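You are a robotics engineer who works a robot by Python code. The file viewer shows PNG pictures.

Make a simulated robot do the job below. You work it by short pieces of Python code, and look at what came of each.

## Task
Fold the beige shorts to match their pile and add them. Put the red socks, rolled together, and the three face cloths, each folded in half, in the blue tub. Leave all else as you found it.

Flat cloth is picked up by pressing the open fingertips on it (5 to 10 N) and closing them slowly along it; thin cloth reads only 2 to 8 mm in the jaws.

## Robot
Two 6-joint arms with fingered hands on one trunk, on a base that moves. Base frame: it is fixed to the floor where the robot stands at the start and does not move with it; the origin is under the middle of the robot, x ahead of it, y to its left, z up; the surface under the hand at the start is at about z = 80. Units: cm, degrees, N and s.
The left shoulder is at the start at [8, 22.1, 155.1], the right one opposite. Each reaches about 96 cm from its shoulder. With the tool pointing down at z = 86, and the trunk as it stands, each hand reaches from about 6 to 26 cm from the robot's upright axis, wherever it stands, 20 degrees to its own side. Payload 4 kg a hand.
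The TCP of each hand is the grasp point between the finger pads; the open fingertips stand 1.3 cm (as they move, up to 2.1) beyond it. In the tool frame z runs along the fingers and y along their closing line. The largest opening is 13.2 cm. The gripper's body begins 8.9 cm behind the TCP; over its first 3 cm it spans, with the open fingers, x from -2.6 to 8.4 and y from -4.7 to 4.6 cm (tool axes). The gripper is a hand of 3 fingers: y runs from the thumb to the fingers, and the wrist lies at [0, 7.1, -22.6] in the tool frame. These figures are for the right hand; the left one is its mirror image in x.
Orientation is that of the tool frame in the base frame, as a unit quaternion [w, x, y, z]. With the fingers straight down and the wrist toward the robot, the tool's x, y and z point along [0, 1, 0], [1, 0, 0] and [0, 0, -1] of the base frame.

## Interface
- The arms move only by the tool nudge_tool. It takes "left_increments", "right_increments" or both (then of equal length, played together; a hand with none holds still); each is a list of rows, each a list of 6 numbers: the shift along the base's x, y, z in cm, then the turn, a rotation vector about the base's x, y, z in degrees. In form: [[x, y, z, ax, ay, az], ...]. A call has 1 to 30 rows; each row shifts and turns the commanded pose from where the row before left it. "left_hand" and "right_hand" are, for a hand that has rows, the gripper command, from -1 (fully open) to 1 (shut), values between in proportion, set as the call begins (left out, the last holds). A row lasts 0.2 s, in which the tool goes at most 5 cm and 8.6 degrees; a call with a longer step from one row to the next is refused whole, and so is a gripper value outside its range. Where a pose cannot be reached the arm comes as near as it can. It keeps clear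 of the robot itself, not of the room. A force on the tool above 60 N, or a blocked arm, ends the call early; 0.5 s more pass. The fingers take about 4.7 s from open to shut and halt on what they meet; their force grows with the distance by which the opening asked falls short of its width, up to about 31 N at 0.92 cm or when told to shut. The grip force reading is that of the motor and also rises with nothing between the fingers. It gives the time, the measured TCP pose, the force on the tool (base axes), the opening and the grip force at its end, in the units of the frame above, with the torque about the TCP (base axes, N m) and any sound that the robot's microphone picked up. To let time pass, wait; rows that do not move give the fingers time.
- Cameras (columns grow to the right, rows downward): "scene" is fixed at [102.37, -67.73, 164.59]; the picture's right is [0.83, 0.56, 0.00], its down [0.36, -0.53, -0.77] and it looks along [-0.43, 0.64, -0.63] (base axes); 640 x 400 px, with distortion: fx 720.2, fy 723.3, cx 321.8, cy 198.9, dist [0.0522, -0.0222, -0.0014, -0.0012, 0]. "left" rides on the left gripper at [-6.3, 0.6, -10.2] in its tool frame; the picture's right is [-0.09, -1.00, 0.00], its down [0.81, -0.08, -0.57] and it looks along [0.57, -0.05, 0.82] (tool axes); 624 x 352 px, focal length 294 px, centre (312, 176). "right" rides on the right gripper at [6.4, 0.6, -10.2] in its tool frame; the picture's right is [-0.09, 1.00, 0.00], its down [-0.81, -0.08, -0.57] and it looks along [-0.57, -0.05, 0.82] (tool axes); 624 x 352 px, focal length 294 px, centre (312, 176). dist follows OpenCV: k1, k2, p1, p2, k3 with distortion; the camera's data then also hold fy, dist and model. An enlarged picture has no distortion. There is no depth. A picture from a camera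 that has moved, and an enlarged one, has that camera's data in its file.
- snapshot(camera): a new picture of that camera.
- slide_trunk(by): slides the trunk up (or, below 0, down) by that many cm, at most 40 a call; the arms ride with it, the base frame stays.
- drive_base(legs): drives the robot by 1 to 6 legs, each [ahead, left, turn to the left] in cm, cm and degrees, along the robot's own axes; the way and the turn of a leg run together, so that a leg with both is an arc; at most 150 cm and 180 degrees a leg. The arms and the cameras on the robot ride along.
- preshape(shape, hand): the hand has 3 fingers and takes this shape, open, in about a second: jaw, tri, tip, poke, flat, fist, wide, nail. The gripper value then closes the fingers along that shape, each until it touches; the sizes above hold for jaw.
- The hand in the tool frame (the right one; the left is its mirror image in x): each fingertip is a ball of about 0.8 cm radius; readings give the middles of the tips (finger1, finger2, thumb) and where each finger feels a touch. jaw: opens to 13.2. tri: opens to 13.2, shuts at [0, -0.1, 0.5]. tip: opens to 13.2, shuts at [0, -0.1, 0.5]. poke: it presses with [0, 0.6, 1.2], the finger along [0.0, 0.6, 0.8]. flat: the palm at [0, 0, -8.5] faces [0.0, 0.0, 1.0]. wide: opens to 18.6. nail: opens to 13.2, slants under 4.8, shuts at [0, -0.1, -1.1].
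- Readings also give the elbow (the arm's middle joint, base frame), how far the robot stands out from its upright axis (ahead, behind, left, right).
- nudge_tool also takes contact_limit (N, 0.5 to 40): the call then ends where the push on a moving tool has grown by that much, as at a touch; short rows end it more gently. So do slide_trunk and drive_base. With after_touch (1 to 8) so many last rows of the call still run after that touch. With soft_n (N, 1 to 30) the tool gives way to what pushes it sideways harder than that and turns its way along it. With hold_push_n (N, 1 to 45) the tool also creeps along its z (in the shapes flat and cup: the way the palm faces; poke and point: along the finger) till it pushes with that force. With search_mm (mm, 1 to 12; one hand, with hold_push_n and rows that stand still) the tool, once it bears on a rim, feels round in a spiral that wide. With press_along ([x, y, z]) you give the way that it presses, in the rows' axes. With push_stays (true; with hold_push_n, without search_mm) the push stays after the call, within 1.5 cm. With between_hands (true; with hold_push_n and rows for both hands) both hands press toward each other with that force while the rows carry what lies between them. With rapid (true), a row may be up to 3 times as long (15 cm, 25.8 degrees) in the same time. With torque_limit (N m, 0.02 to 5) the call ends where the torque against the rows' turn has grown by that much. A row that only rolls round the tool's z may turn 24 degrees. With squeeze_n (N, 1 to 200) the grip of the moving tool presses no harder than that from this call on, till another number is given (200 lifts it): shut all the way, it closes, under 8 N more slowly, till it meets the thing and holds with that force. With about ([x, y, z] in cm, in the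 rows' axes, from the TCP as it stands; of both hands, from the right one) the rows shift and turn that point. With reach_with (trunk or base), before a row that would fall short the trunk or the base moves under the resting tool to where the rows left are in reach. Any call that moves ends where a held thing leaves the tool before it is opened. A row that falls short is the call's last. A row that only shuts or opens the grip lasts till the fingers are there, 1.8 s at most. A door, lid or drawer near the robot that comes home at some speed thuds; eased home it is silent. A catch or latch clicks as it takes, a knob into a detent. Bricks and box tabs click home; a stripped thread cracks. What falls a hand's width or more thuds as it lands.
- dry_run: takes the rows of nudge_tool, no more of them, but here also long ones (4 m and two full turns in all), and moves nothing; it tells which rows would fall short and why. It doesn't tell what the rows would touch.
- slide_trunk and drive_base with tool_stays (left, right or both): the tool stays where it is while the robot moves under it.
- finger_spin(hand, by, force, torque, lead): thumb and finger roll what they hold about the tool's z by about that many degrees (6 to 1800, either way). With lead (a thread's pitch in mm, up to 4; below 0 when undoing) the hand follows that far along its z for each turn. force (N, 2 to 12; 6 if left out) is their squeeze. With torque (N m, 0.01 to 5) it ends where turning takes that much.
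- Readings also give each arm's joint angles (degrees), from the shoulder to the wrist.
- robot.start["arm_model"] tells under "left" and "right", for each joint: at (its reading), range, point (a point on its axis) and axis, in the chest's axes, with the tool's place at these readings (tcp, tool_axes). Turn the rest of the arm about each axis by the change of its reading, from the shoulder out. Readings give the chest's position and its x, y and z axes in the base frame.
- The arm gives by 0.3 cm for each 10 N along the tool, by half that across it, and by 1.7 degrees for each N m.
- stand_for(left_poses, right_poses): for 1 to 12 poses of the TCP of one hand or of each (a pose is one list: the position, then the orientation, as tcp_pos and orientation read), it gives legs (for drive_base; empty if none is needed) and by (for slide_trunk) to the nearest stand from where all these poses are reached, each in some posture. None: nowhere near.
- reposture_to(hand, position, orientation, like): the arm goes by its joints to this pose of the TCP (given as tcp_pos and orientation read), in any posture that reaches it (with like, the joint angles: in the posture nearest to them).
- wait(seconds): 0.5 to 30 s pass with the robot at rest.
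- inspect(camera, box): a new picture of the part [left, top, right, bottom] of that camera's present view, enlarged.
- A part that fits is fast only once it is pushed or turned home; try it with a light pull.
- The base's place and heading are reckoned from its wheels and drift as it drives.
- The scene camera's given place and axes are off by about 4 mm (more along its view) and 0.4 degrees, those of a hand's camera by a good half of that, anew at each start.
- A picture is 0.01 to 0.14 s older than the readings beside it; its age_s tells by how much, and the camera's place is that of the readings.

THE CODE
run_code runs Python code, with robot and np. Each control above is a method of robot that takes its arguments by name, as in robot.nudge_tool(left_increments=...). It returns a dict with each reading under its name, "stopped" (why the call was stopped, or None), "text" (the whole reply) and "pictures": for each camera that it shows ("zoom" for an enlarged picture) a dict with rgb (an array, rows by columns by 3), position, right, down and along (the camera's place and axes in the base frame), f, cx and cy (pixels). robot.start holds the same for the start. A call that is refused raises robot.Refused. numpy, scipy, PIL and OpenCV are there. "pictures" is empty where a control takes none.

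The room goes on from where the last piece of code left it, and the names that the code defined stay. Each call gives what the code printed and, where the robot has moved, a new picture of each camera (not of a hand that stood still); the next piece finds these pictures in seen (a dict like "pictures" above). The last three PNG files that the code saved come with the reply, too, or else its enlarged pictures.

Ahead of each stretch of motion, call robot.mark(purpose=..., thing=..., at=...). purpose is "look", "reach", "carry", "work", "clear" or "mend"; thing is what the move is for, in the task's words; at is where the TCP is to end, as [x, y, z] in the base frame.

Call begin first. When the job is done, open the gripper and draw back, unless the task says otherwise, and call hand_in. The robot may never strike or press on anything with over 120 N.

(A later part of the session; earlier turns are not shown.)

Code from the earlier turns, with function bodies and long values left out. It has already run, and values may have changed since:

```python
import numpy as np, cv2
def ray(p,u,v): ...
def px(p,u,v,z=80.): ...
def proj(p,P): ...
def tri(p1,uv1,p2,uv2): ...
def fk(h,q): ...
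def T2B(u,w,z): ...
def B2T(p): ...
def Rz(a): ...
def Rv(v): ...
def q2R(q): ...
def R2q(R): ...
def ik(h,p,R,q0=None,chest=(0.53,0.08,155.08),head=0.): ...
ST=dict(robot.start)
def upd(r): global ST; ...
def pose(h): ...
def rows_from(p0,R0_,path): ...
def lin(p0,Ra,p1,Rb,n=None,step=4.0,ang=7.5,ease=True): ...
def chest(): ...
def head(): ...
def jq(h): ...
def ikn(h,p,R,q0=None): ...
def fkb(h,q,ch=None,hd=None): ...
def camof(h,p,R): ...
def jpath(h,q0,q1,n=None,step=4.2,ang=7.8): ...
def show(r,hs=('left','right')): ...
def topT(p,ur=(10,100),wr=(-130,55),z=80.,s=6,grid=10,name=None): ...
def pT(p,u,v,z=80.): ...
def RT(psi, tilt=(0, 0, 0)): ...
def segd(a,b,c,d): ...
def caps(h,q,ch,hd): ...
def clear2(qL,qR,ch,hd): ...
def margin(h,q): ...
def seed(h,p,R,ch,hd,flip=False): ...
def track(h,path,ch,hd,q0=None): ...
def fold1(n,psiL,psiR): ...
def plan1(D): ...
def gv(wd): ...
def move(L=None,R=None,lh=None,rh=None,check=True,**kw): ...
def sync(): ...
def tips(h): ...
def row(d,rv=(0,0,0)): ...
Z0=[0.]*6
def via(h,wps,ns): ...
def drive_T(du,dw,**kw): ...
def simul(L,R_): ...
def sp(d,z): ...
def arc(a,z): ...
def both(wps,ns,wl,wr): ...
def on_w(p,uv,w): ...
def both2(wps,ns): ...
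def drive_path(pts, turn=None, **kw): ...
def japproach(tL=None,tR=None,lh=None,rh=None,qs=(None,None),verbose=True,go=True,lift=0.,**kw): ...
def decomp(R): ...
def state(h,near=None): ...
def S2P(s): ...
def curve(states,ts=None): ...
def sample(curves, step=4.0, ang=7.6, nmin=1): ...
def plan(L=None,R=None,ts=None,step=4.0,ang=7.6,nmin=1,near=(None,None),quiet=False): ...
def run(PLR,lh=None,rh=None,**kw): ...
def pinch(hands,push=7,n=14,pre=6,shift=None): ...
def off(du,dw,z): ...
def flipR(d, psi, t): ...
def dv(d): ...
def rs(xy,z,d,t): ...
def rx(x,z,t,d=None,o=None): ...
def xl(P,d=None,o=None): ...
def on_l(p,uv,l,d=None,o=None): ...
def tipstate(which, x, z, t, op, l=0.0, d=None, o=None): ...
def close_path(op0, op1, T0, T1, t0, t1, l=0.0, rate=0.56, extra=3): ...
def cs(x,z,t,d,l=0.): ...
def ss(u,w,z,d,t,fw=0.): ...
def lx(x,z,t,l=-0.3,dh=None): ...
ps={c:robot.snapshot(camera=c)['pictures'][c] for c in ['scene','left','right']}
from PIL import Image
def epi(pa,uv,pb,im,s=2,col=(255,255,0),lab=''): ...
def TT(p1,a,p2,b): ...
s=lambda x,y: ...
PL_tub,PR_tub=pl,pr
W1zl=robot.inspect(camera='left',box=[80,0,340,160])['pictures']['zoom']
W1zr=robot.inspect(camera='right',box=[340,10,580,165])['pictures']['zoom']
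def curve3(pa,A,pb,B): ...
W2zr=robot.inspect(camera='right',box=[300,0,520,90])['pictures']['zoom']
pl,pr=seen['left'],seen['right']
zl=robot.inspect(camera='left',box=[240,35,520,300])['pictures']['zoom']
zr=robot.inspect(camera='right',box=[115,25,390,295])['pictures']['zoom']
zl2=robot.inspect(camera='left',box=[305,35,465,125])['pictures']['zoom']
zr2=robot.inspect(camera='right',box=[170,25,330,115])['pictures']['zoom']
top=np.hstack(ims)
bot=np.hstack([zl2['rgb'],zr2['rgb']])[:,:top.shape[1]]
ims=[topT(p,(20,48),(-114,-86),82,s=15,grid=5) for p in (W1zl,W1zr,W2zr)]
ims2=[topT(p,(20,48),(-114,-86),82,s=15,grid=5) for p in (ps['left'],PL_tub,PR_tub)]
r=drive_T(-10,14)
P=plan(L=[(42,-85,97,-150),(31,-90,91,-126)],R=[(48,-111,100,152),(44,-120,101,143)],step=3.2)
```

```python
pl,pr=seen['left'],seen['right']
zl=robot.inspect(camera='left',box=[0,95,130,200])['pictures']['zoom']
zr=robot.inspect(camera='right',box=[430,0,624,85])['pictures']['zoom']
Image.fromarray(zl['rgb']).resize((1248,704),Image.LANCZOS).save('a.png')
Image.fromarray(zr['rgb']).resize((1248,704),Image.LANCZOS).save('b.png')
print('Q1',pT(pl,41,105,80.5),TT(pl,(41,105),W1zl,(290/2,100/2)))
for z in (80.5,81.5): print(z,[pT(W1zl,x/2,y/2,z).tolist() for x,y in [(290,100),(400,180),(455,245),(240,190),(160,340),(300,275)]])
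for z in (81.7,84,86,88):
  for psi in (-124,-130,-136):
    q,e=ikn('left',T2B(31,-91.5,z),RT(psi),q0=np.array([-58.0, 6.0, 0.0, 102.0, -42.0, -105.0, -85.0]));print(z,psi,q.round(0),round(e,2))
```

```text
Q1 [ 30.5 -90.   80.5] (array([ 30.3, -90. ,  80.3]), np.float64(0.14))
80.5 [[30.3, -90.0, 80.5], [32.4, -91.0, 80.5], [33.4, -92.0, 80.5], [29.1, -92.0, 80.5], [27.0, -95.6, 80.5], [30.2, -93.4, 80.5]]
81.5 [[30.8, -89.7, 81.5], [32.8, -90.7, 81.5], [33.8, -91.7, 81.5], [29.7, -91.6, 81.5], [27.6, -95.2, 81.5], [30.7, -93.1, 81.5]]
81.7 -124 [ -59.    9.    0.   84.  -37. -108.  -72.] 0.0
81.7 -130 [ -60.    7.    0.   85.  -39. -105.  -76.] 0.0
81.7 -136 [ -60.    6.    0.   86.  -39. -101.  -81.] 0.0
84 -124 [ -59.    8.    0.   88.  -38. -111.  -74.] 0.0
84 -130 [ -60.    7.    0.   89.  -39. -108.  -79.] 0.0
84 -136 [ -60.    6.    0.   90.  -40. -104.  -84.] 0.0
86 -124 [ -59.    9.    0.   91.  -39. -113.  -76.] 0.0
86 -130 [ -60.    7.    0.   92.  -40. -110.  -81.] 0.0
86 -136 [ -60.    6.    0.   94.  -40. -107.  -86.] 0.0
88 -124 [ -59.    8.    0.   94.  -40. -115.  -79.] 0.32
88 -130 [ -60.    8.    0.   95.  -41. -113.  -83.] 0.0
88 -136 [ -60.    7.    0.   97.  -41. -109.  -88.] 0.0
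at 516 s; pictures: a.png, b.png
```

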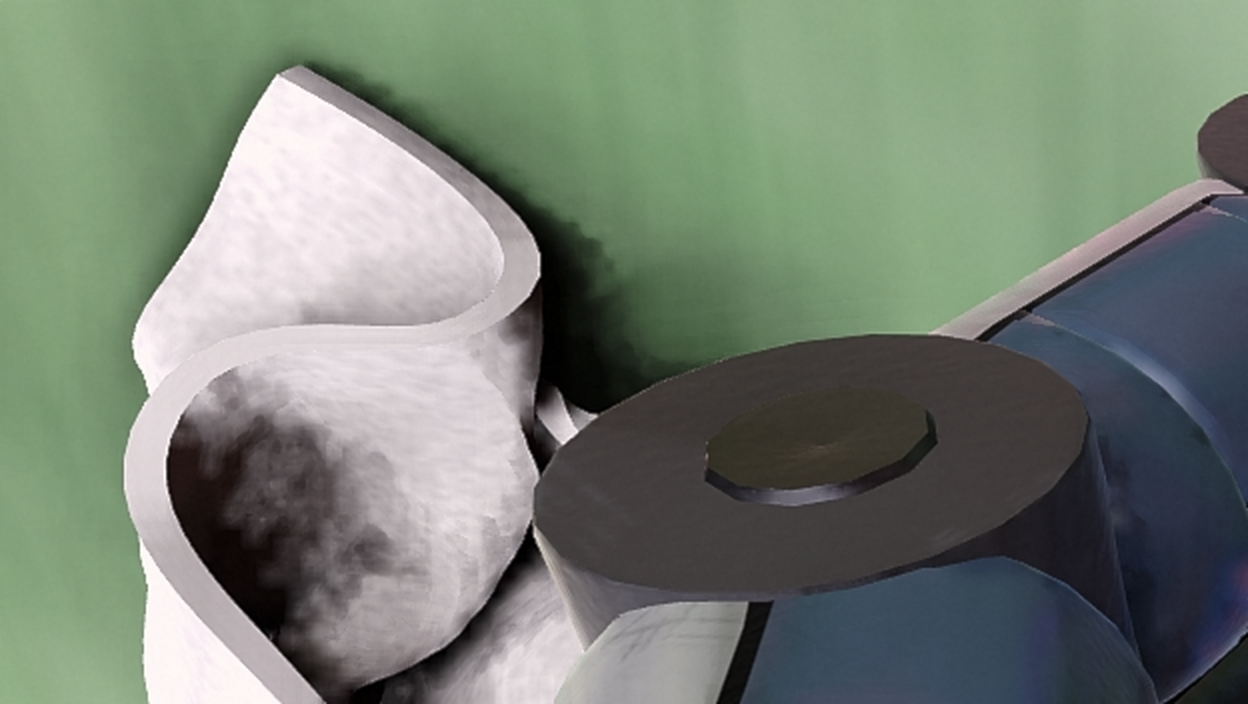

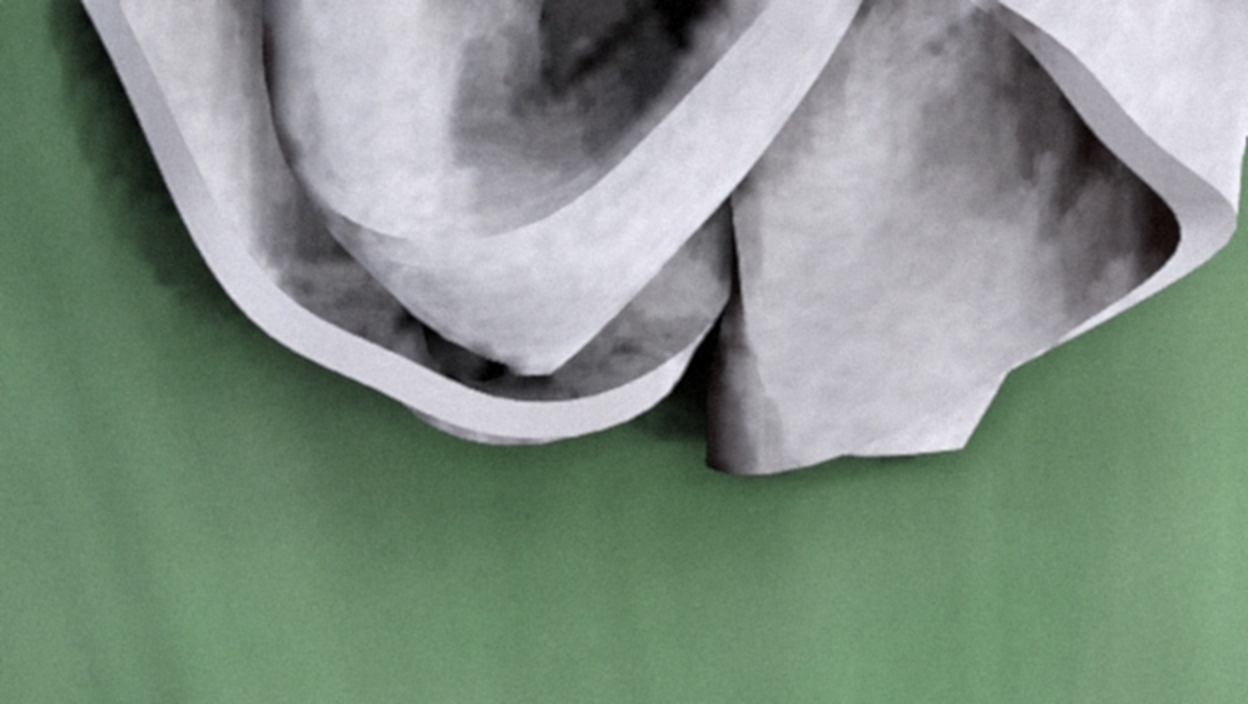

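```python
A=np.array([(520,265),(470,320),(380,335),(280,335),(200,365),(150,440),(150,510),(185,575),(240,645),(295,700)])/2
B=np.array([(720,465),(850,455),(1000,375),(1150,290),(1210,230),(1160,170),(1090,90),(1010,5)])/2
B2=np.array([(395,208),(440,188),(490,150),(512,112),(480,88),(420,55),(350,30),(290,5)])
for a,o,o2 in zip(A,curve3(zl,A,zr,B),curve3(zl,A,W2zr,B2)): print(a*2,[x[0] for x in o if x[1]<0.3],'|',[x[0] for x in o2 if x[1]<0.3])
```

```text
[520. 265.] [[33.8, -92.1, 81.0]] | [[33.6, -92.3, 80.8], [30.6, -95.2, 76.8]]
[470. 320.] [[33.7, -92.5, 82.1], [33.6, -92.5, 82.2]] | [[33.5, -92.7, 81.9], [30.8, -95.5, 78.3], [30.8, -95.5, 78.3]]
[380. 335.] [[32.7, -92.8, 82.6]] | [[32.7, -92.9, 82.5], [32.6, -92.9, 82.5], [30.6, -94.9, 79.9]]
[280. 335.] [[31.4, -93.1, 82.7], [29.4, -94.9, 80.4], [29.4, -94.9, 80.4]] | [[31.3, -93.2, 82.6], [31.2, -93.2, 82.6], [30.2, -94.2, 81.4]]
[200. 365.] [[30.6, -93.5, 83.2], [30.5, -93.6, 83.1], [29.9, -94.2, 82.4], [29.7, -94.4, 82.2]] | [[30.2, -93.9, 82.8], [30.2, -93.9, 82.8]]
[150. 440.] [] | []
[150. 510.] [] | [[30.9, -94.9, 84.9], [30.9, -94.9, 84.9]]
[185. 575.] [[31.7, -95.3, 85.5], [31.7, -95.3, 85.5]] | [[32.2, -94.8, 86.1], [32.0, -94.9, 86.0], [31.4, -95.6, 85.3]]
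[240. 645.] [[33.0, -95.5, 86.5], [32.8, -95.7, 86.4], [32.4, -96.1, 86.0], [32.3, -96.4, 85.7]] | [[33.3, -95.1, 86.9], [31.9, -96.6, 85.5]]
[295. 700.] [[33.9, -95.9, 87.0], [33.0, -96.8, 86.3], [32.9, -97.0, 86.0]] | [[34.3, -95.4, 87.5], [34.1, -95.4, 87.4], [32.5, -97.6, 85.5]]
at 516 s; pictures: none, as the robot has not moved
```

```python
robot.mark(purpose='reach',thing='white face cloth',at=T2B(31.4,-95.8,84.8).tolist())
P=plan(L=[(42,-86,95,-156),(31.4,-95.3,89.3,-142)],R=[(50,-112,100,152),(48,-123,101,143)],step=3.2)
r=run(P,lh=gv(2.4),squeeze_n=7);show(r)
```

```text
left rows 10 err 0.0 at 5 margin 8 end [-62.0, 11.0, 0.0, 93.0, -41.0, -107.0, -92.0] elbow zmin 107 wrist zmin 112 maxdq 6.0
right rows 10 err 0.0 at 0 margin 5 end [21.0, 10.0, 0.0, 115.0, -10.0, -86.0, -167.0] elbow zmin 107 wrist zmin 121 maxdq 3.0
clr [9, 9, 8, 8, 7, 6, 4, 3, 2, 0] 0
t 518.5 stopped: None
  left T [ 31.32 -95.3   89.31] B [59.24, -80.96, 89.31] F [0.8, 1.7, 0.3] w 2.52 g 0.0 q [-62.5, 11.1, 0.0, 93.3, -41.8, -107.7, -91.7]
  right T [  47.94 -123.06  101.01] B [83.62, -102.22, 101.01] F [0.2, 0.0, 0.5] w 3.08 g 0.1 q [21.6, 9.7, 0.0, 115.9, -9.9, -86.3, -167.6]
  base [21.96, -78.79, 17.8] chest [22.42, -78.87, 143.12]
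at 519 s; pictures: scene, right, left
```

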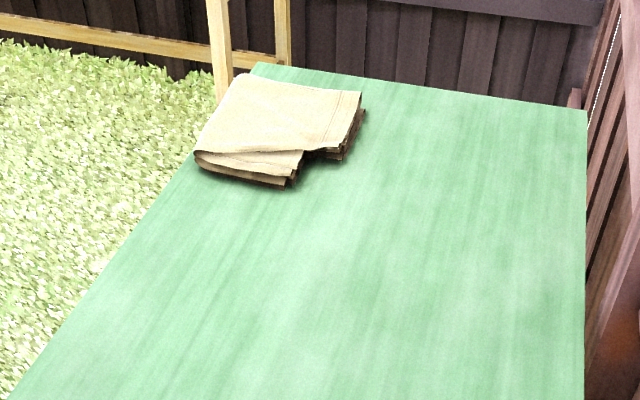

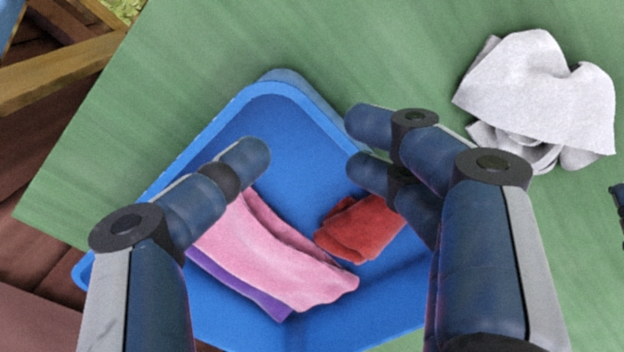

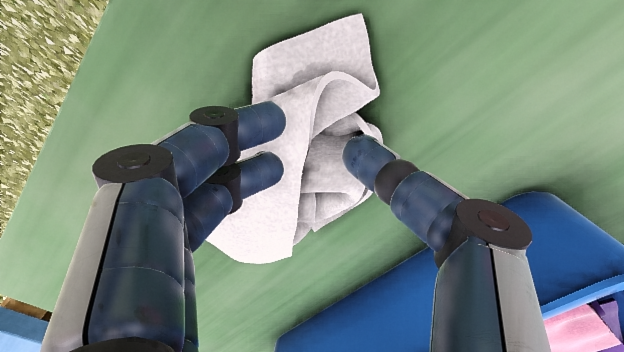

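```python
pl,pr=seen['left'],seen['right']
zl=robot.inspect(camera='left',box=[220,0,420,270])['pictures']['zoom']
zr=robot.inspect(camera='right',box=[440,20,624,185])['pictures']['zoom']
Image.fromarray(zl['rgb']).resize((1248,704),Image.LANCZOS).save('a.png')
Image.fromarray(zr['rgb']).resize((1248,704),Image.LANCZOS).save('b.png')
A=np.array([(335,74),(321,83),(314,100),(312,125),(307,150),(302,175),(298,210)])
B=np.array([(615,154),(590,150),(560,142),(530,135),(495,124),(465,108),(452,101)])
for a,o in zip(A,curve3(pl,A,pr,B)): print(a,o)
print([B2T(t).round(1).tolist() for t in tips('left')])
```

```text
[335  74] [([31.5, -93.4, 81.4], np.float64(0.07)), ([31.7, -93.5, 80.9], np.float64(0.01)), ([32.5, -93.8, 78.3], np.float64(0.4))]
[321  83] [([30.8, -94.0, 83.5], np.float64(0.02)), ([31.5, -94.2, 81.9], np.float64(0.55))]
[314 100] [([30.9, -94.7, 84.5], np.float64(0.02)), ([31.7, -95.0, 82.6], np.float64(0.63))]
[312 125] [([31.9, -95.8, 84.4], np.float64(0.0)), ([32.3, -96.0, 83.6], np.float64(0.27))]
[307 150] [([32.6, -97.0, 84.8], np.float64(0.02)), ([32.7, -97.1, 84.5], np.float64(0.09)), ([33.8, -98.0, 82.3], np.float64(0.53))]
[302 175] [([33.2, -98.1, 85.5], np.float64(0.1)), ([33.5, -98.4, 85.0], np.float64(0.01)), ([34.3, -99.1, 83.5], np.float64(0.3))]
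[298 210] [([33.9, -99.5, 86.8], np.float64(0.51)), ([35.0, -100.6, 85.1], np.float64(0.19)), ([35.6, -101.2, 84.2], np.float64(0.01)), ([36.3, -101.8, 83.2], np.float64(0.25)), ([39.3, -105.6, 77.7], np.float64(0.18)), ([40.0, -106.6, 76.4], np.float64(0.0))]
[[29.0, -95.6, 88.7], [30.5, -97.4, 88.8], [33.0, -94.0, 88.9]]
at 519 s; pictures: a.png, b.png
```

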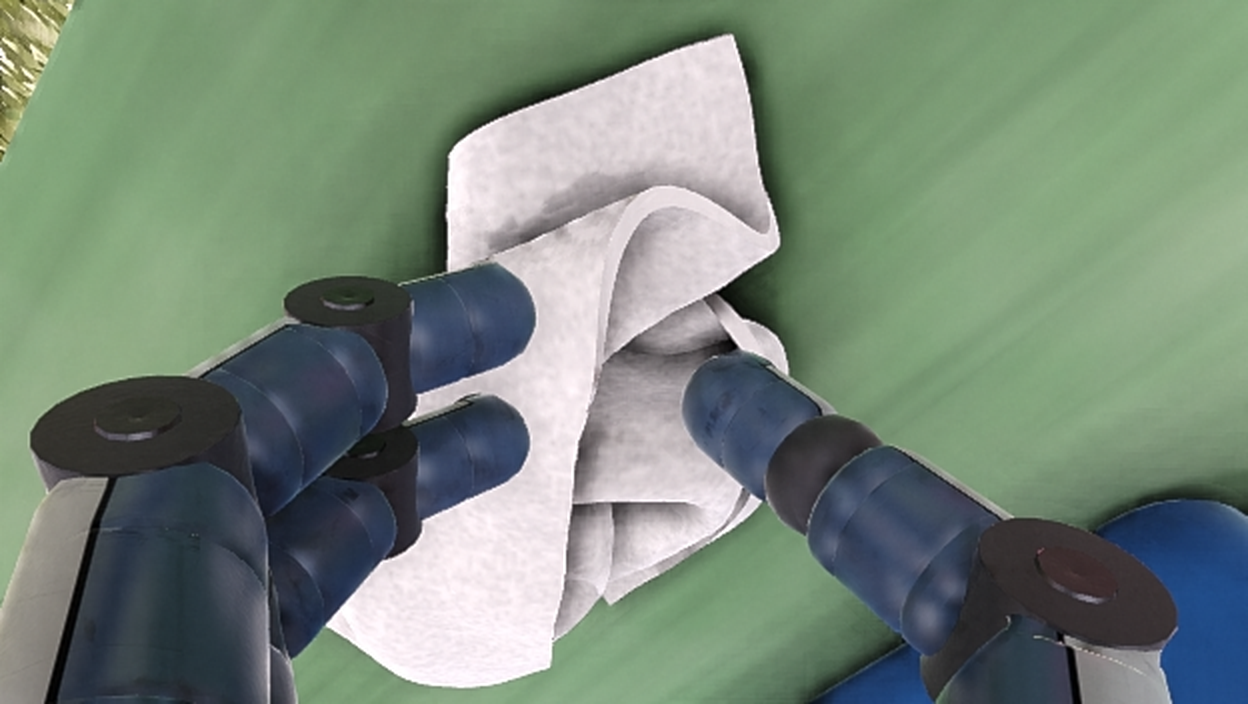

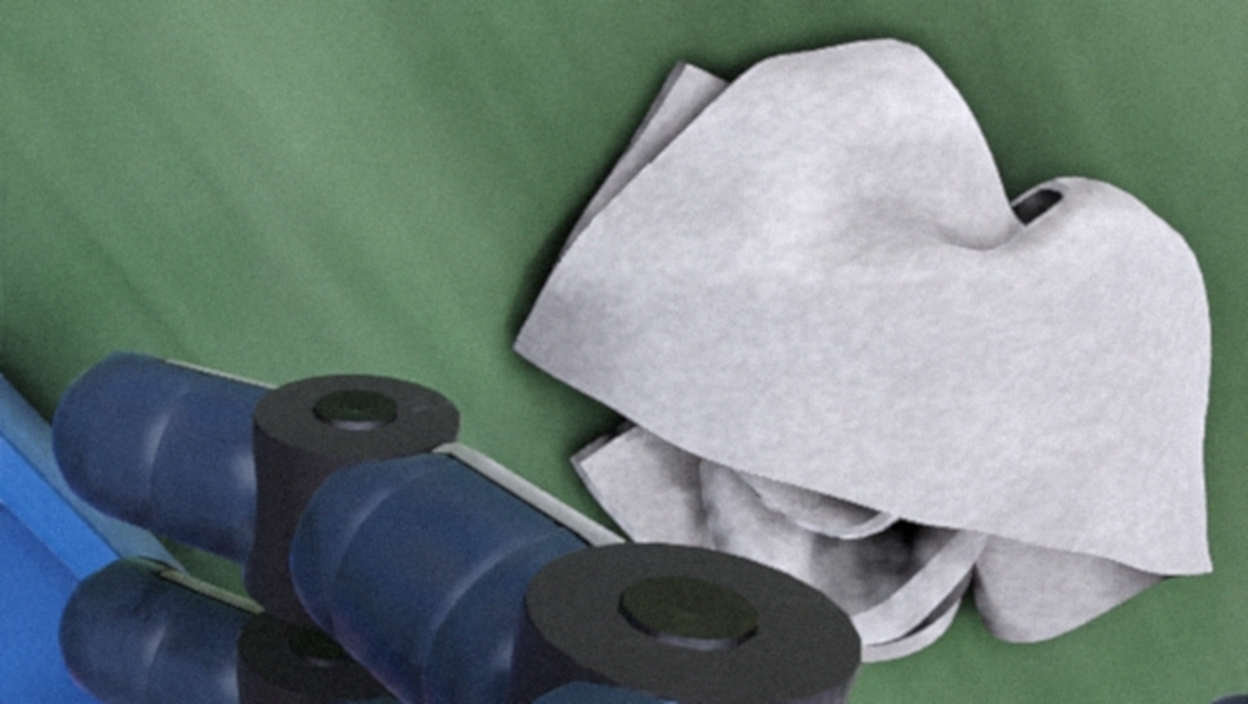

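```python
pl=seen['left']
Q1=pT(zl,733/2,35/2,80.5);Qa=pT(zl,450/2,150/2,80.7);Qb=pT(zl,765/2,190/2,81.2);print(Q1,Qa,Qb)
e2=(Qa-Q1)[:2];e2/=np.linalg.norm(e2);e1=np.array([-e2[1],e2[0]]);print(e1,e2)
c=Q1[:2]+1.35*e1+2.55*e2;c0=c-2.2*e1;print(c,c0)
robot.mark(purpose='reach',thing='white face cloth',at=T2B(c[0],c[1],81.7).tolist())
P=plan(L=[(c0[0]+.5,c0[1]-.5,86.5,-134),(c0[0],c0[1],83.2,-127),(c0[0]+.5*e1[0],c0[1]+.5*e1[1],82.35,-125),(c[0],c[1],82.3,-125)],step=1.1)
r=run(P,lh=gv(2.75));show(r,('left',))
```

```text
[ 30.5 -90.2  80.5] [ 27.4 -96.2  80.7] [ 33.3 -91.8  81.2]
[ 0.88842591 -0.45902005] [-0.45902005 -0.88842591]
[ 30.52887384 -93.08516313] [ 28.57433685 -92.07531902]
left rows 10 err 0.0 at 0 margin 5 end [-61.0, 10.0, 0.0, 83.0, -37.0, -108.0, -72.0] elbow zmin 106 wrist zmin 105 maxdq 3.0
clr [0, 1, 1, 1, 1, 1, 1, 2, 2, 2] 2
t 521.0 stopped: None
  left T [ 30.55 -93.    82.35] B [57.79, -79.01, 82.35] F [-0.9, 0.7, 0.1] w 2.85 g 0.1 q [-60.9, 10.0, 0.0, 83.3, -37.5, -108.9, -71.5]
  base [21.96, -78.79, 17.8] chest [22.44, -78.86, 143.12]
at 521 s; pictures: scene, left
```

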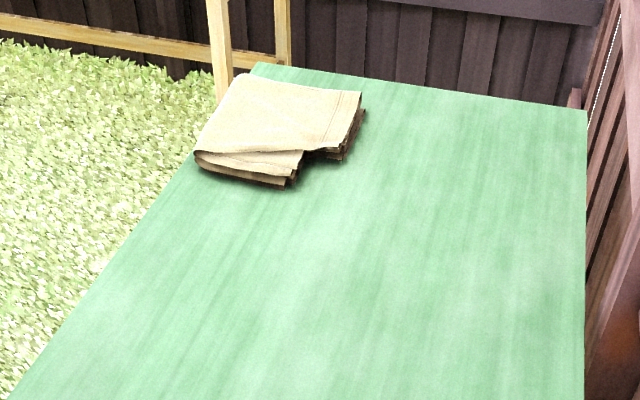

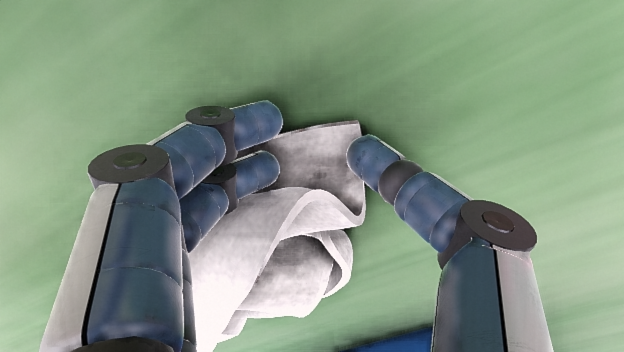

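```python
pl=seen['left']
Q1=pT(pl,358,122,80.6);Qa=pT(pl,283,134,80.6);print(Q1,Qa,[B2T(t).round(2).tolist() for t in tips('left')])
e2=(Qa-Q1)[:2];e2/=np.linalg.norm(e2);e1=np.array([-e2[1],e2[0]]);print(e1,e2)
c=Q1[:2]+1.6*e1+2.6*e2;print(c)
P=plan(L=[(c[0],c[1],82.1,-123)],step=0.4,quiet=True)
r=run(P);show(r,('left',))
```

```text
[ 30.8 -90.8  80.6] [ 29.7 -94.   80.6] [[28.25, -94.17, 81.95], [30.26, -95.46, 81.86], [31.82, -91.11, 81.89]]
[ 0.9456866  -0.32507977] [-0.32507977 -0.9456866 ]
[ 31.46789116 -93.77891279]
t 522.2 stopped: None
  left T [ 31.5  -93.85  82.07] B [58.96, -79.52, 82.07] F [-0.6, 1.3, -0.3] w 2.85 g 0.1 q [-60.5, 12.3, 0.0, 79.6, -37.5, -108.6, -69.7]
  base [21.96, -78.79, 17.8] chest [22.43, -78.86, 143.12]
at 522 s; pictures: scene, left
```

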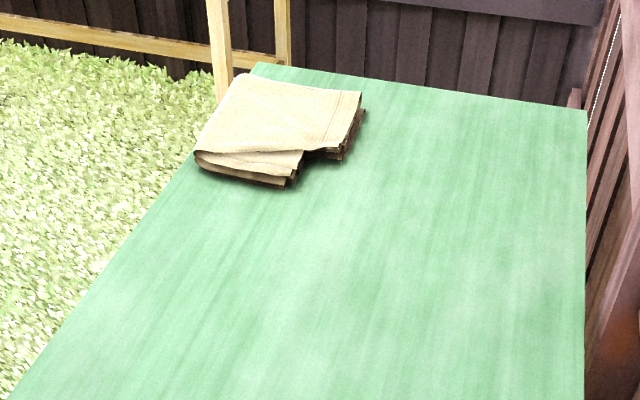

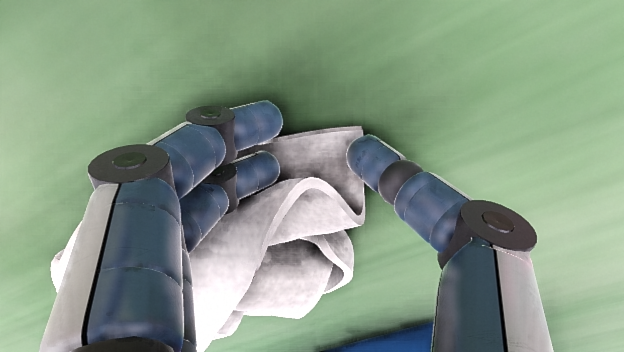

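```python
robot.nudge_tool
r=upd(robot.nudge_tool(left_increments=[Z0]*4,hold_push_n=6));sync();show(r,('left',))
r=upd(robot.nudge_tool(left_increments=[Z0]*10,left_hand=1,hold_push_n=6,squeeze_n=12));sync();show(r,('left',));print(ST['left_fingertips'])
```

```text
t 523.2 stopped: None
  left T [ 31.47 -93.91  81.69] B [58.95, -79.59, 81.69] F [-0.9, 0.3, 5.2] w 2.8 g 0.1 q [-60.5, 12.4, 0.0, 78.9, -37.2, -107.9, -69.2]
  base [21.96, -78.79, 17.8] chest [22.33, -78.85, 143.14]
t 526.9 stopped: None
  left T [ 31.51 -93.92  81.66] B [58.99, -79.59, 81.66] F [-1.5, -0.5, 7.9] w 0.0 g 11.7 q [-60.6, 12.4, 0.0, 78.8, -37.3, -107.9, -69.1]
  base [21.96, -78.79, 17.8] chest [22.36, -78.87, 143.13]
[[-1.25, -0.09, 0.58], [1.19, 0.71, 0.5], [-0.04, -0.61, 0.33]]
at 527 s; pictures: scene, left
```

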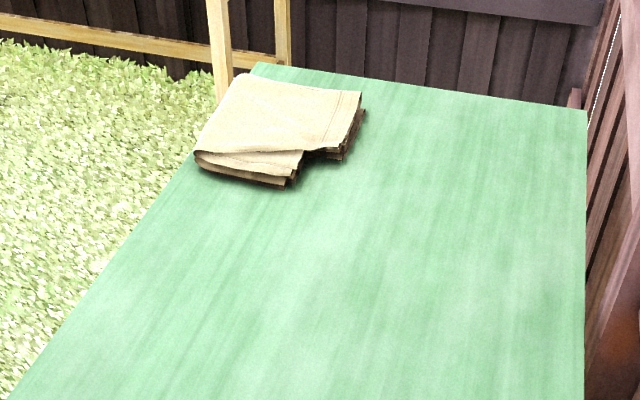

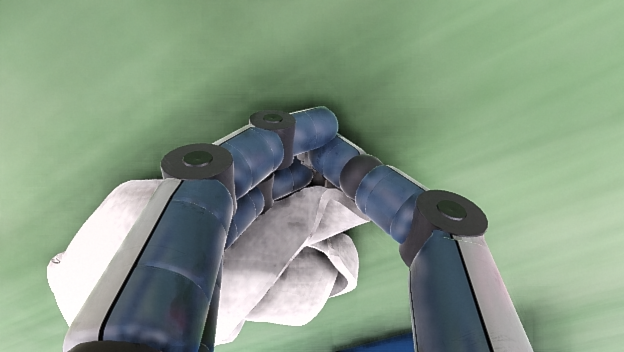

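```python
robot.mark(purpose='work',thing='white face cloth',at=T2B(33,-86,89).tolist())
P=plan(L=[(31.7,-92.8,84,-127),(33,-86,89,-140)],R=[(48,-122,101,143),(47,-116,101,147)],step=1.3)
r=run(P);show(r);print(ST['left_fingertips'])
```

```text
left rows 9 err 0.0 at 0 margin 7 end [-53.0, 1.0, 0.0, 105.0, -41.0, -104.0, -98.0] elbow zmin 106 wrist zmin 105 maxdq 3.0
right rows 9 err 0.0 at 8 margin 5 end [12.0, 6.0, 0.0, 120.0, -13.0, -88.0, -164.0] elbow zmin 106 wrist zmin 124 maxdq 1.0
clr [2, 2, 2, 3, 3, 4, 5, 6, 6] 6
t 529.2 stopped: None
  left T [ 32.96 -85.88  88.73] B [57.88, -71.49, 88.73] F [0.0, 1.3, 0.7] w 0.0 g 11.9 q [-53.5, 0.8, 0.0, 105.1, -41.3, -104.4, -97.7]
  right T [  46.99 -115.95  101.01] B [80.52, -95.75, 101.01] F [-0.3, -0.5, -0.3] w 3.08 g 0.0 q [12.7, 5.9, 0.0, 121.0, -13.2, -89.2, -163.8]
  base [21.96, -78.79, 17.8] chest [22.38, -78.79, 143.12]
[[-1.25, -0.09, 0.58], [1.19, 0.71, 0.5], [-0.04, -0.61, 0.33]]
at 529 s; pictures: scene, right, left
```

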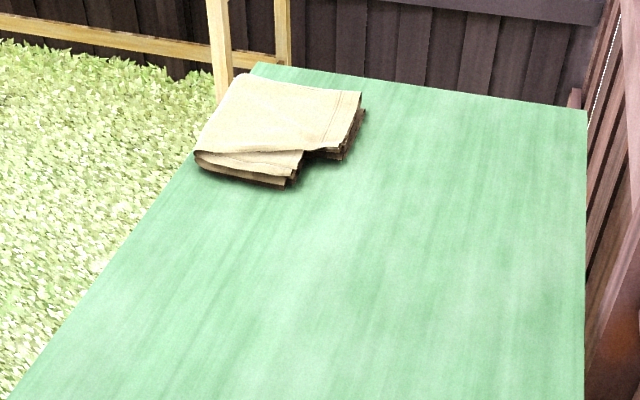

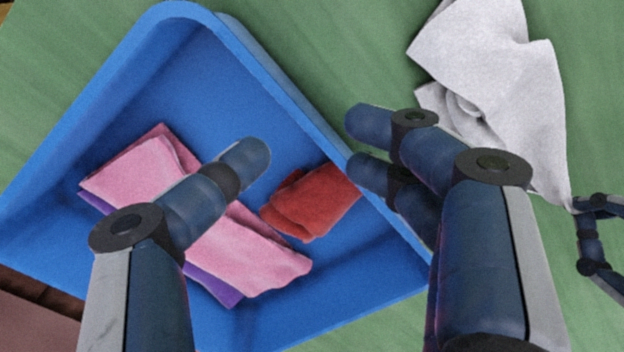

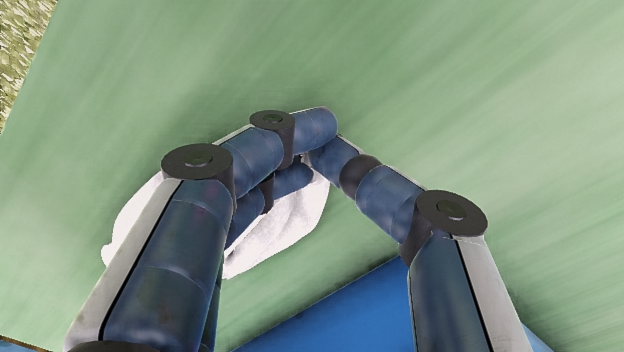

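```python
P=plan(L=[(36,-77,98,-152),(42,-68,108,-160)],R=[(46,-110,101,150),(47,-99,102,158)],step=2.6)
robot.mark(purpose='work',thing='white face cloth',at=T2B(57,-45,91).tolist())
r=run(P)
r=drive_T(4,13);show(r);print(B2T(chest()))
```

```text
left rows 11 err 0.0 at 5 margin 9 end [-19.0, 7.0, 0.0, 134.0, -25.0, -106.0, -156.0] elbow zmin 106 wrist zmin 113 maxdq 6.0
right rows 11 err 0.0 at 10 margin 9 end [-12.0, 6.0, 0.0, 122.0, -21.0, -93.0, -154.0] elbow zmin 106 wrist zmin 124 maxdq 3.0
clr [8, 9, 11, 12, 13, 14, 15, 16, 16, 15, 15] 15
t 534.9 stopped: None
  left T [ 46.02 -54.89 108.03] B [60.73, -37.98, 108.03] F [0.5, 0.8, -0.7] w 0.0 g 11.9 q [-19.5, 6.5, 0.0, 134.8, -25.5, -106.7, -155.4]
  right T [ 51.06 -85.89 101.97] B [75.1, -65.91, 101.97] F [-0.1, -0.3, -0.2] w 3.08 g 0.1 q [-11.7, 5.4, 0.0, 123.4, -20.8, -93.6, -154.2]
  base [21.41, -65.26, 18.0] chest [22.11, -65.11, 143.12]
[  0.90776307 -68.75565552 143.12      ]
at 535 s; pictures: scene, right, left
```

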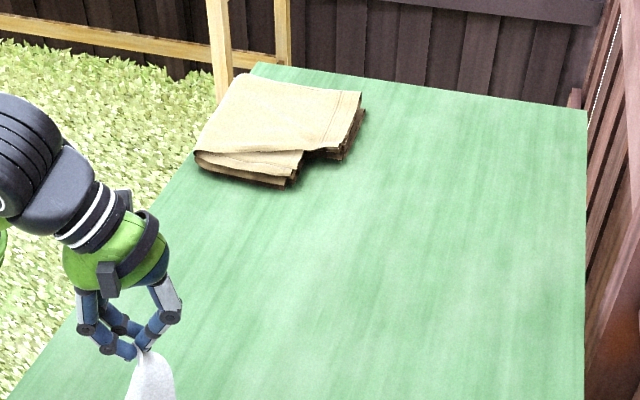

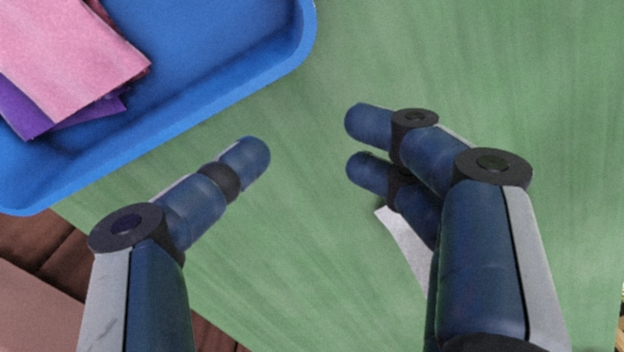

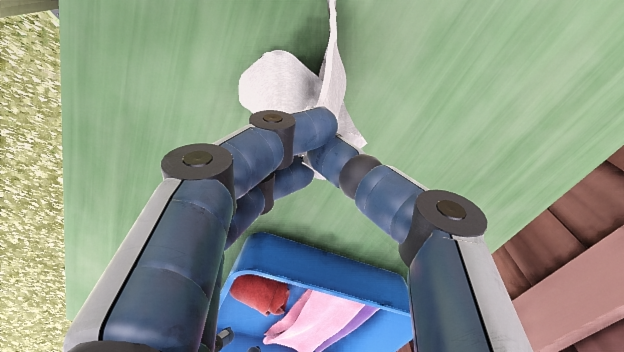

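```python
pl,pr=seen['left'],seen['right']
print(TT(pl,(367,143),pr,(375,211)))
P=plan(L=[(52,-50,101,-158),(60,-43,92,-156)],R=[(54,-82,100,162),(58,-77,96,166)],step=2.0)
r=run(P);show(r)
```

```text
(array([ 55.4, -63.3,  83.2]), np.float64(5.37))
left rows 13 err 0.0 at 0 margin 12 end [1.0, 12.0, 0.0, 96.0, -15.0, -71.0, -157.0] elbow zmin 106 wrist zmin 115 maxdq 4.0
right rows 13 err 0.0 at 0 margin 18 end [-20.0, 14.0, 0.0, 101.0, -21.0, -81.0, -149.0] elbow zmin 106 wrist zmin 119 maxdq 2.0
clr [15, 15, 15, 15, 15, 15, 16, 16, 16, 17, 17, 17, 18] 18
t 538.3 stopped: None
  left T [ 59.98 -42.85  91.95] B [70.29, -22.22, 91.95] F [0.3, -0.1, 0.7] w 0.0 g 12.3 q [0.8, 11.3, 0.0, 97.7, -15.5, -71.7, -157.3]
  right T [ 57.95 -76.87  95.99] B [78.87, -55.2, 95.99] F [-0.3, -0.1, -0.1] w 3.08 g 0.2 q [-20.2, 13.3, 0.0, 101.9, -21.6, -81.0, -149.0]
  base [21.41, -65.26, 18.0] chest [22.14, -64.93, 143.12]
at 538 s; pictures: scene, right, left
```

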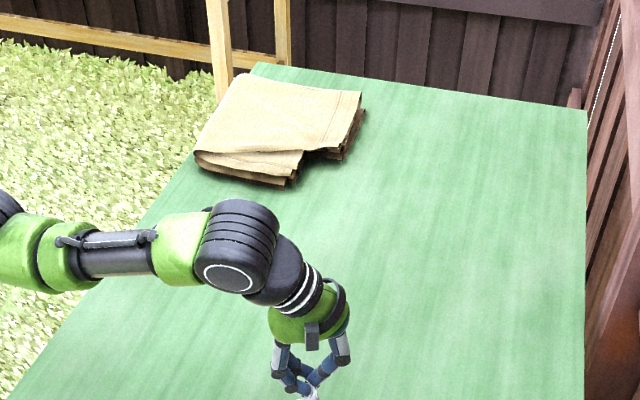

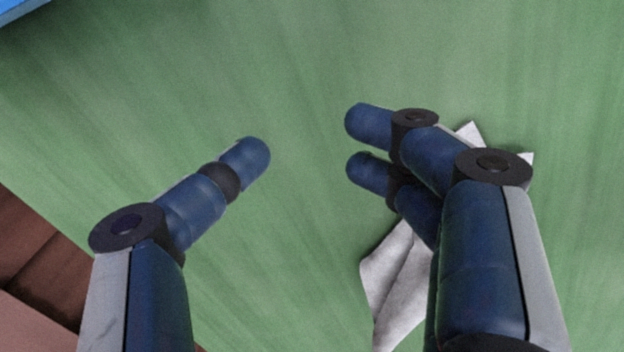

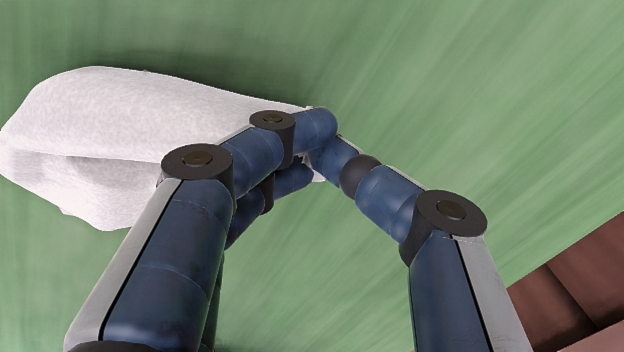

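```python
pl,pr=seen['left'],seen['right']
zl=robot.inspect(camera='left',box=[0,50,340,240])['pictures']['zoom']
zr=robot.inspect(camera='right',box=[330,110,560,352])['pictures']['zoom']
Image.fromarray(zl['rgb']).resize((1248,704),Image.LANCZOS).save('a.png')
Image.fromarray(zr['rgb']).resize((1248,704),Image.LANCZOS).save('b.png')
ims=[topT(p,(28,72),(-78,-34),80.6,s=12,grid=5) for p in (pl,pr)]
Image.fromarray(np.hstack(ims)).save('c.png')
print([pT(pr,*uv,80.5).tolist() for uv in [(472,121),(534,153),(360,263)]])
```

```text
[[45.6, -66.9, 80.5], [39.8, -61.2, 80.5], [60.6, -50.3, 80.5]]
at 538 s; pictures: a.png, b.png, c.png
```

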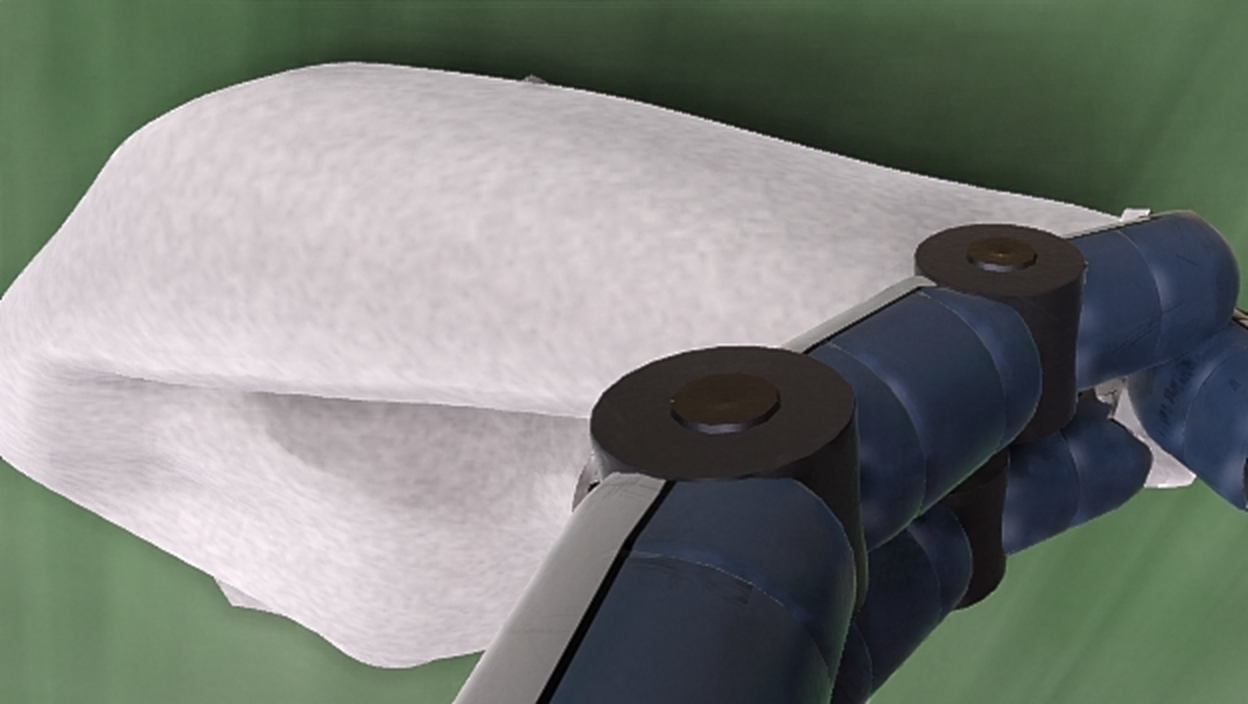

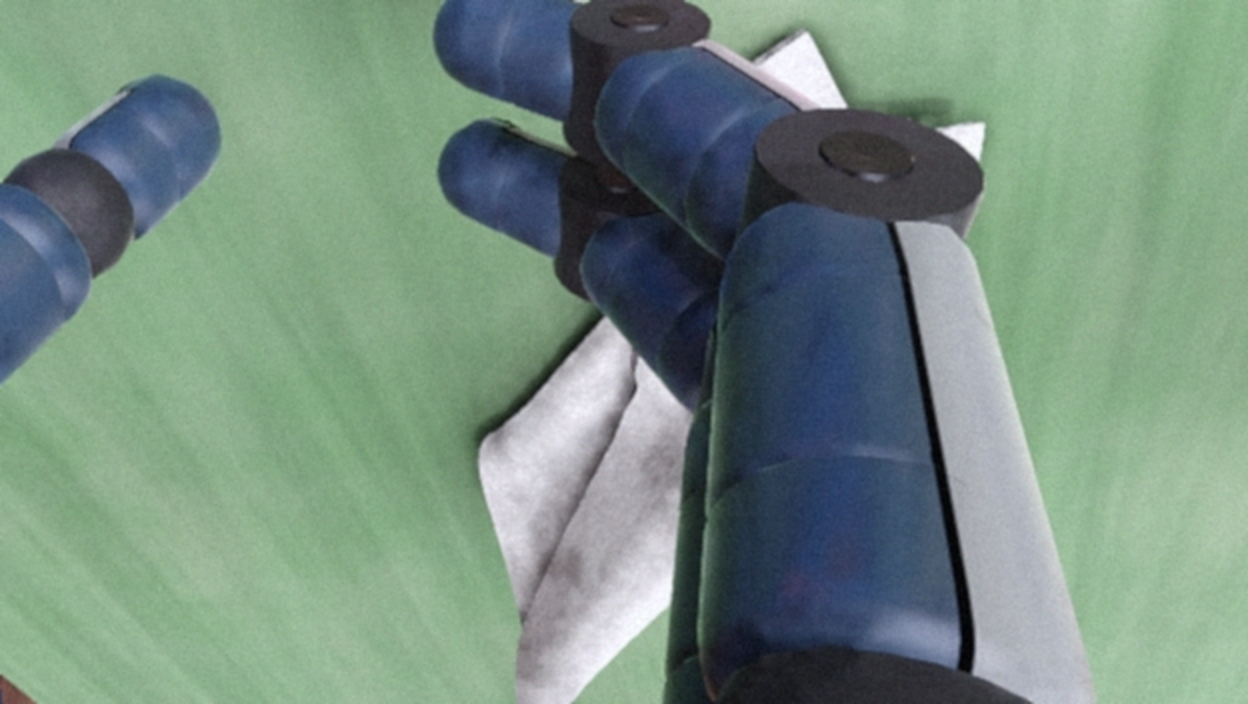

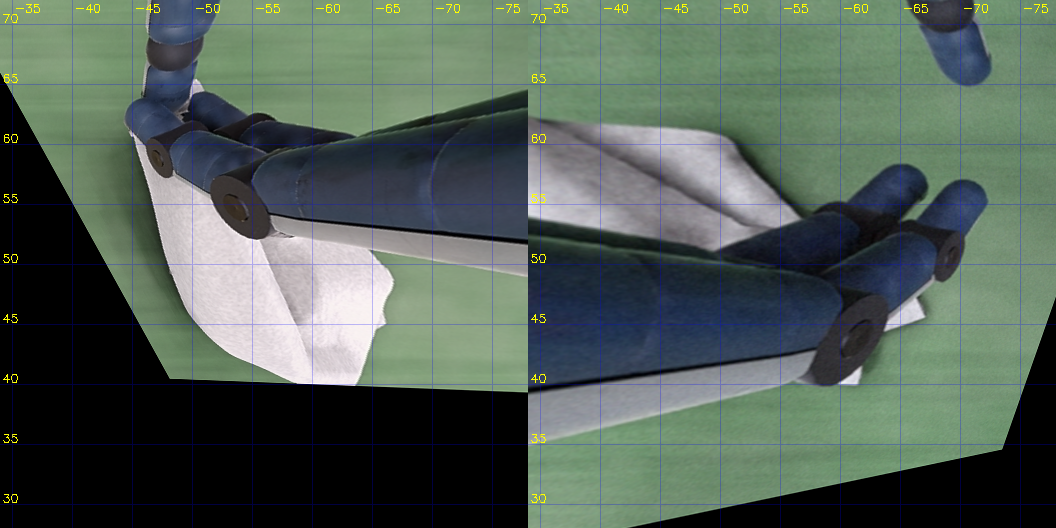

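```python
P=plan(R=[(47,-72,93,170)],step=2.5)
robot.mark(purpose='reach',thing='white face cloth',at=T2B(47,-66,83).tolist())
r=run(P,rh=gv(4.5));show(r,('right',))
z=robot.inspect(camera='right',box=[200,90,440,352])['pictures']['zoom']
Image.fromarray(z['rgb']).resize((1248,704),Image.LANCZOS).save('a.png')
Image.fromarray(topT(seen['right'] if False else robot.snapshot(camera='right')['pictures']['right'],(32,68),(-74,-36),80.6,s=18,grid=5)).save('b.png')
```

```text
right rows 5 err 0.0 at 4 margin 24 end [-32.0, 1.0, 0.0, 112.0, -26.0, -82.0, -141.0] elbow zmin 106 wrist zmin 116 maxdq 3.0
clr [17, 16, 15, 14, 13] 13
t 539.9 stopped: None
  right T [ 47.06 -72.05  93.09] B [67.02, -53.98, 93.09] F [0.1, -0.3, -0.2] w 4.35 g 0.0 q [-32.4, 0.2, 0.0, 113.1, -26.2, -81.9, -141.1]
  base [21.41, -65.26, 18.0] chest [22.05, -64.95, 143.13]
at 540 s; pictures: scene, right, a.png, b.png
```

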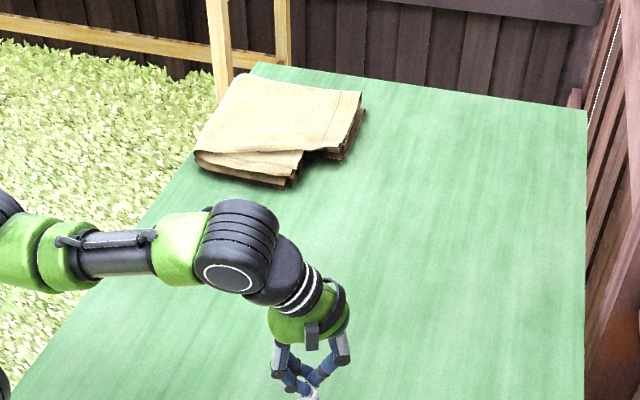

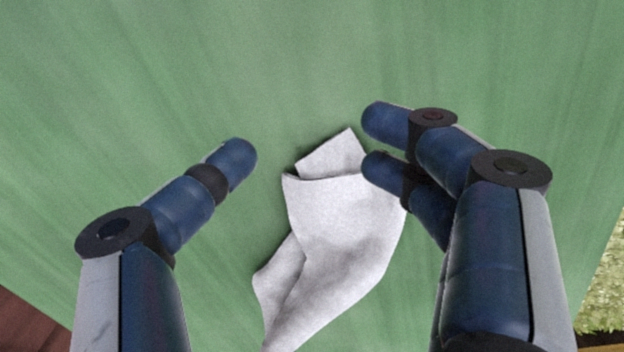

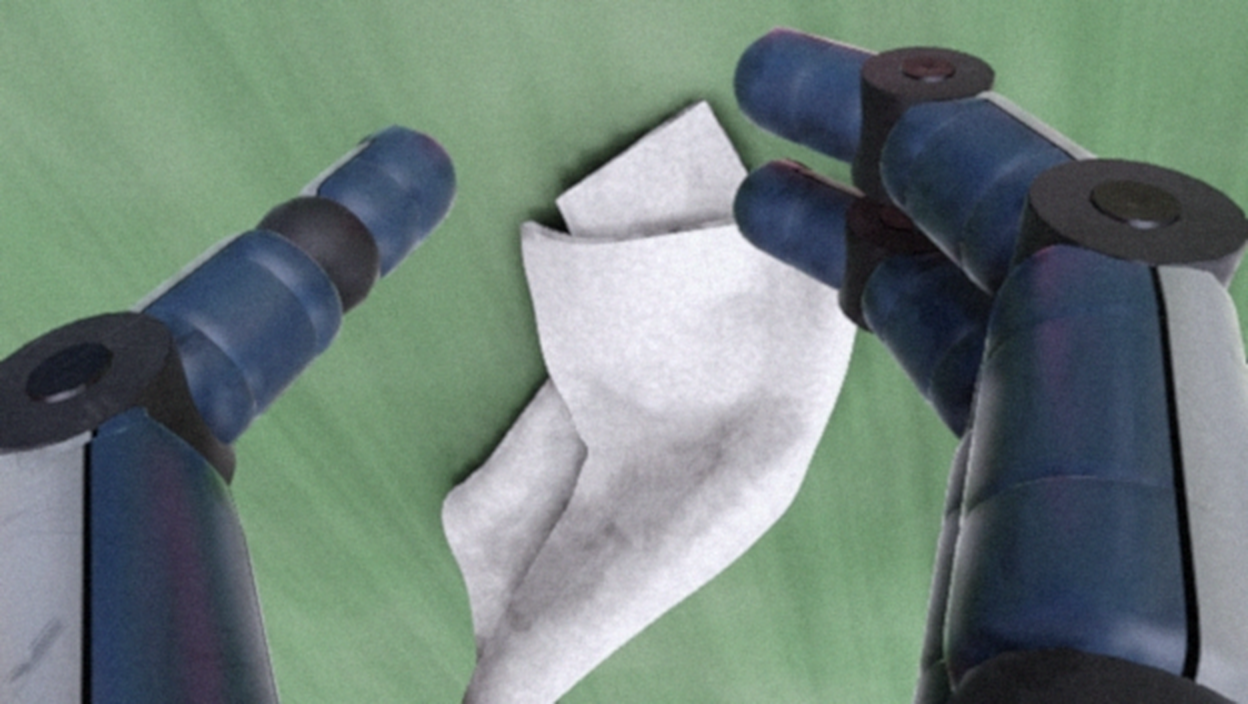

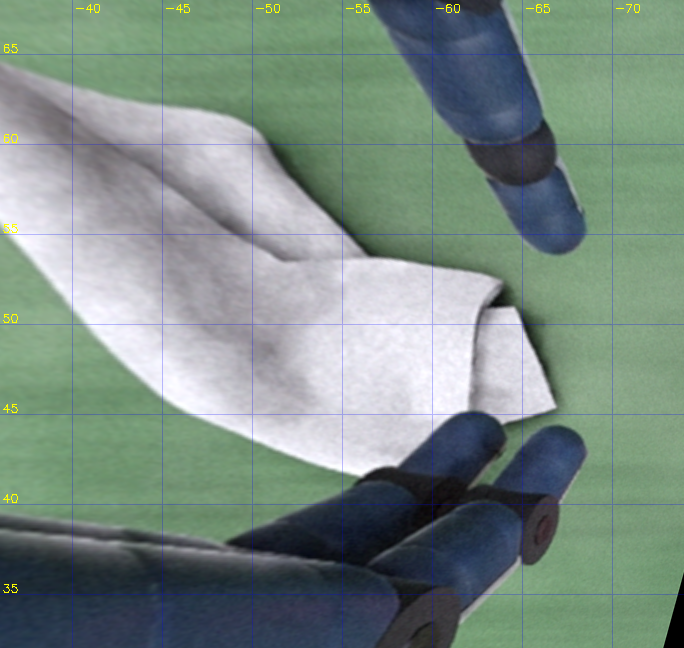

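```python
P=plan(L=[(58,-45,104,-158),(62,-48,119.5,-158)],R=[(52,-74,96,172,22,0),(59,-74,96,176,50,0)],step=2.6)
```

```text
left rows 12 err 0.0 at 5 margin 6 end [-5.0, 37.0, 0.0, 110.0, -18.0, -109.0, -165.0] elbow zmin 107 wrist zmin 117 maxdq 4.0
right rows 12 err 0.0 at 0 margin 8 end [0.0, 8.0, 0.0, 95.0, 40.0, -60.0, -164.0] elbow zmin 106 wrist zmin 111 maxdq 6.0
clr [15, 17, 19, 20, 22, 23, 25, 26, 26, 27, 28, 29] 29
at 540 s; pictures: none, as the robot has not moved
```

```python
P=plan(L=[(58,-45,104,-158),(62,-48,119.5,-158)],R=[(52,-74,96,170,22,0),(59,-74,96,173,50,0)],step=2.2,ang=5)
robot.mark(purpose='mend',thing='white face cloth',at=T2B(62,-48,119.5).tolist())
r=run(P,rh=gv(6));show(r)
```

```text
left rows 14 err 0.0 at 9 margin 6 end [-5.0, 37.0, 0.0, 110.0, -18.0, -109.0, -165.0] elbow zmin 107 wrist zmin 116 maxdq 3.0
right rows 14 err 0.0 at 3 margin 12 end [0.0, 9.0, 0.0, 95.0, 38.0, -61.0, -160.0] elbow zmin 106 wrist zmin 111 maxdq 5.0
clr [15, 16, 18, 19, 21, 22, 23, 24, 25, 26, 27, 27, 28, 29] 29
t 543.3 stopped: None
  left T [ 62.03 -48.1  119.57] B [73.86, -26.58, 119.57] F [0.8, 1.2, 0.2] w 0.0 g 12.7 q [-5.3, 36.6, 0.0, 111.5, -18.4, -110.3, -164.8]
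  right T [ 58.99 -74.06  95.91] B [78.99, -52.21, 95.91] F [-1.7, 1.5, -1.0] w 5.92 g 0.0 q [0.3, 8.1, 0.0, 96.1, 38.0, -61.6, -159.8]
  base [21.41, -65.26, 18.0] chest [22.23, -64.96, 143.12]
at 543 s; pictures: scene, right, left
```

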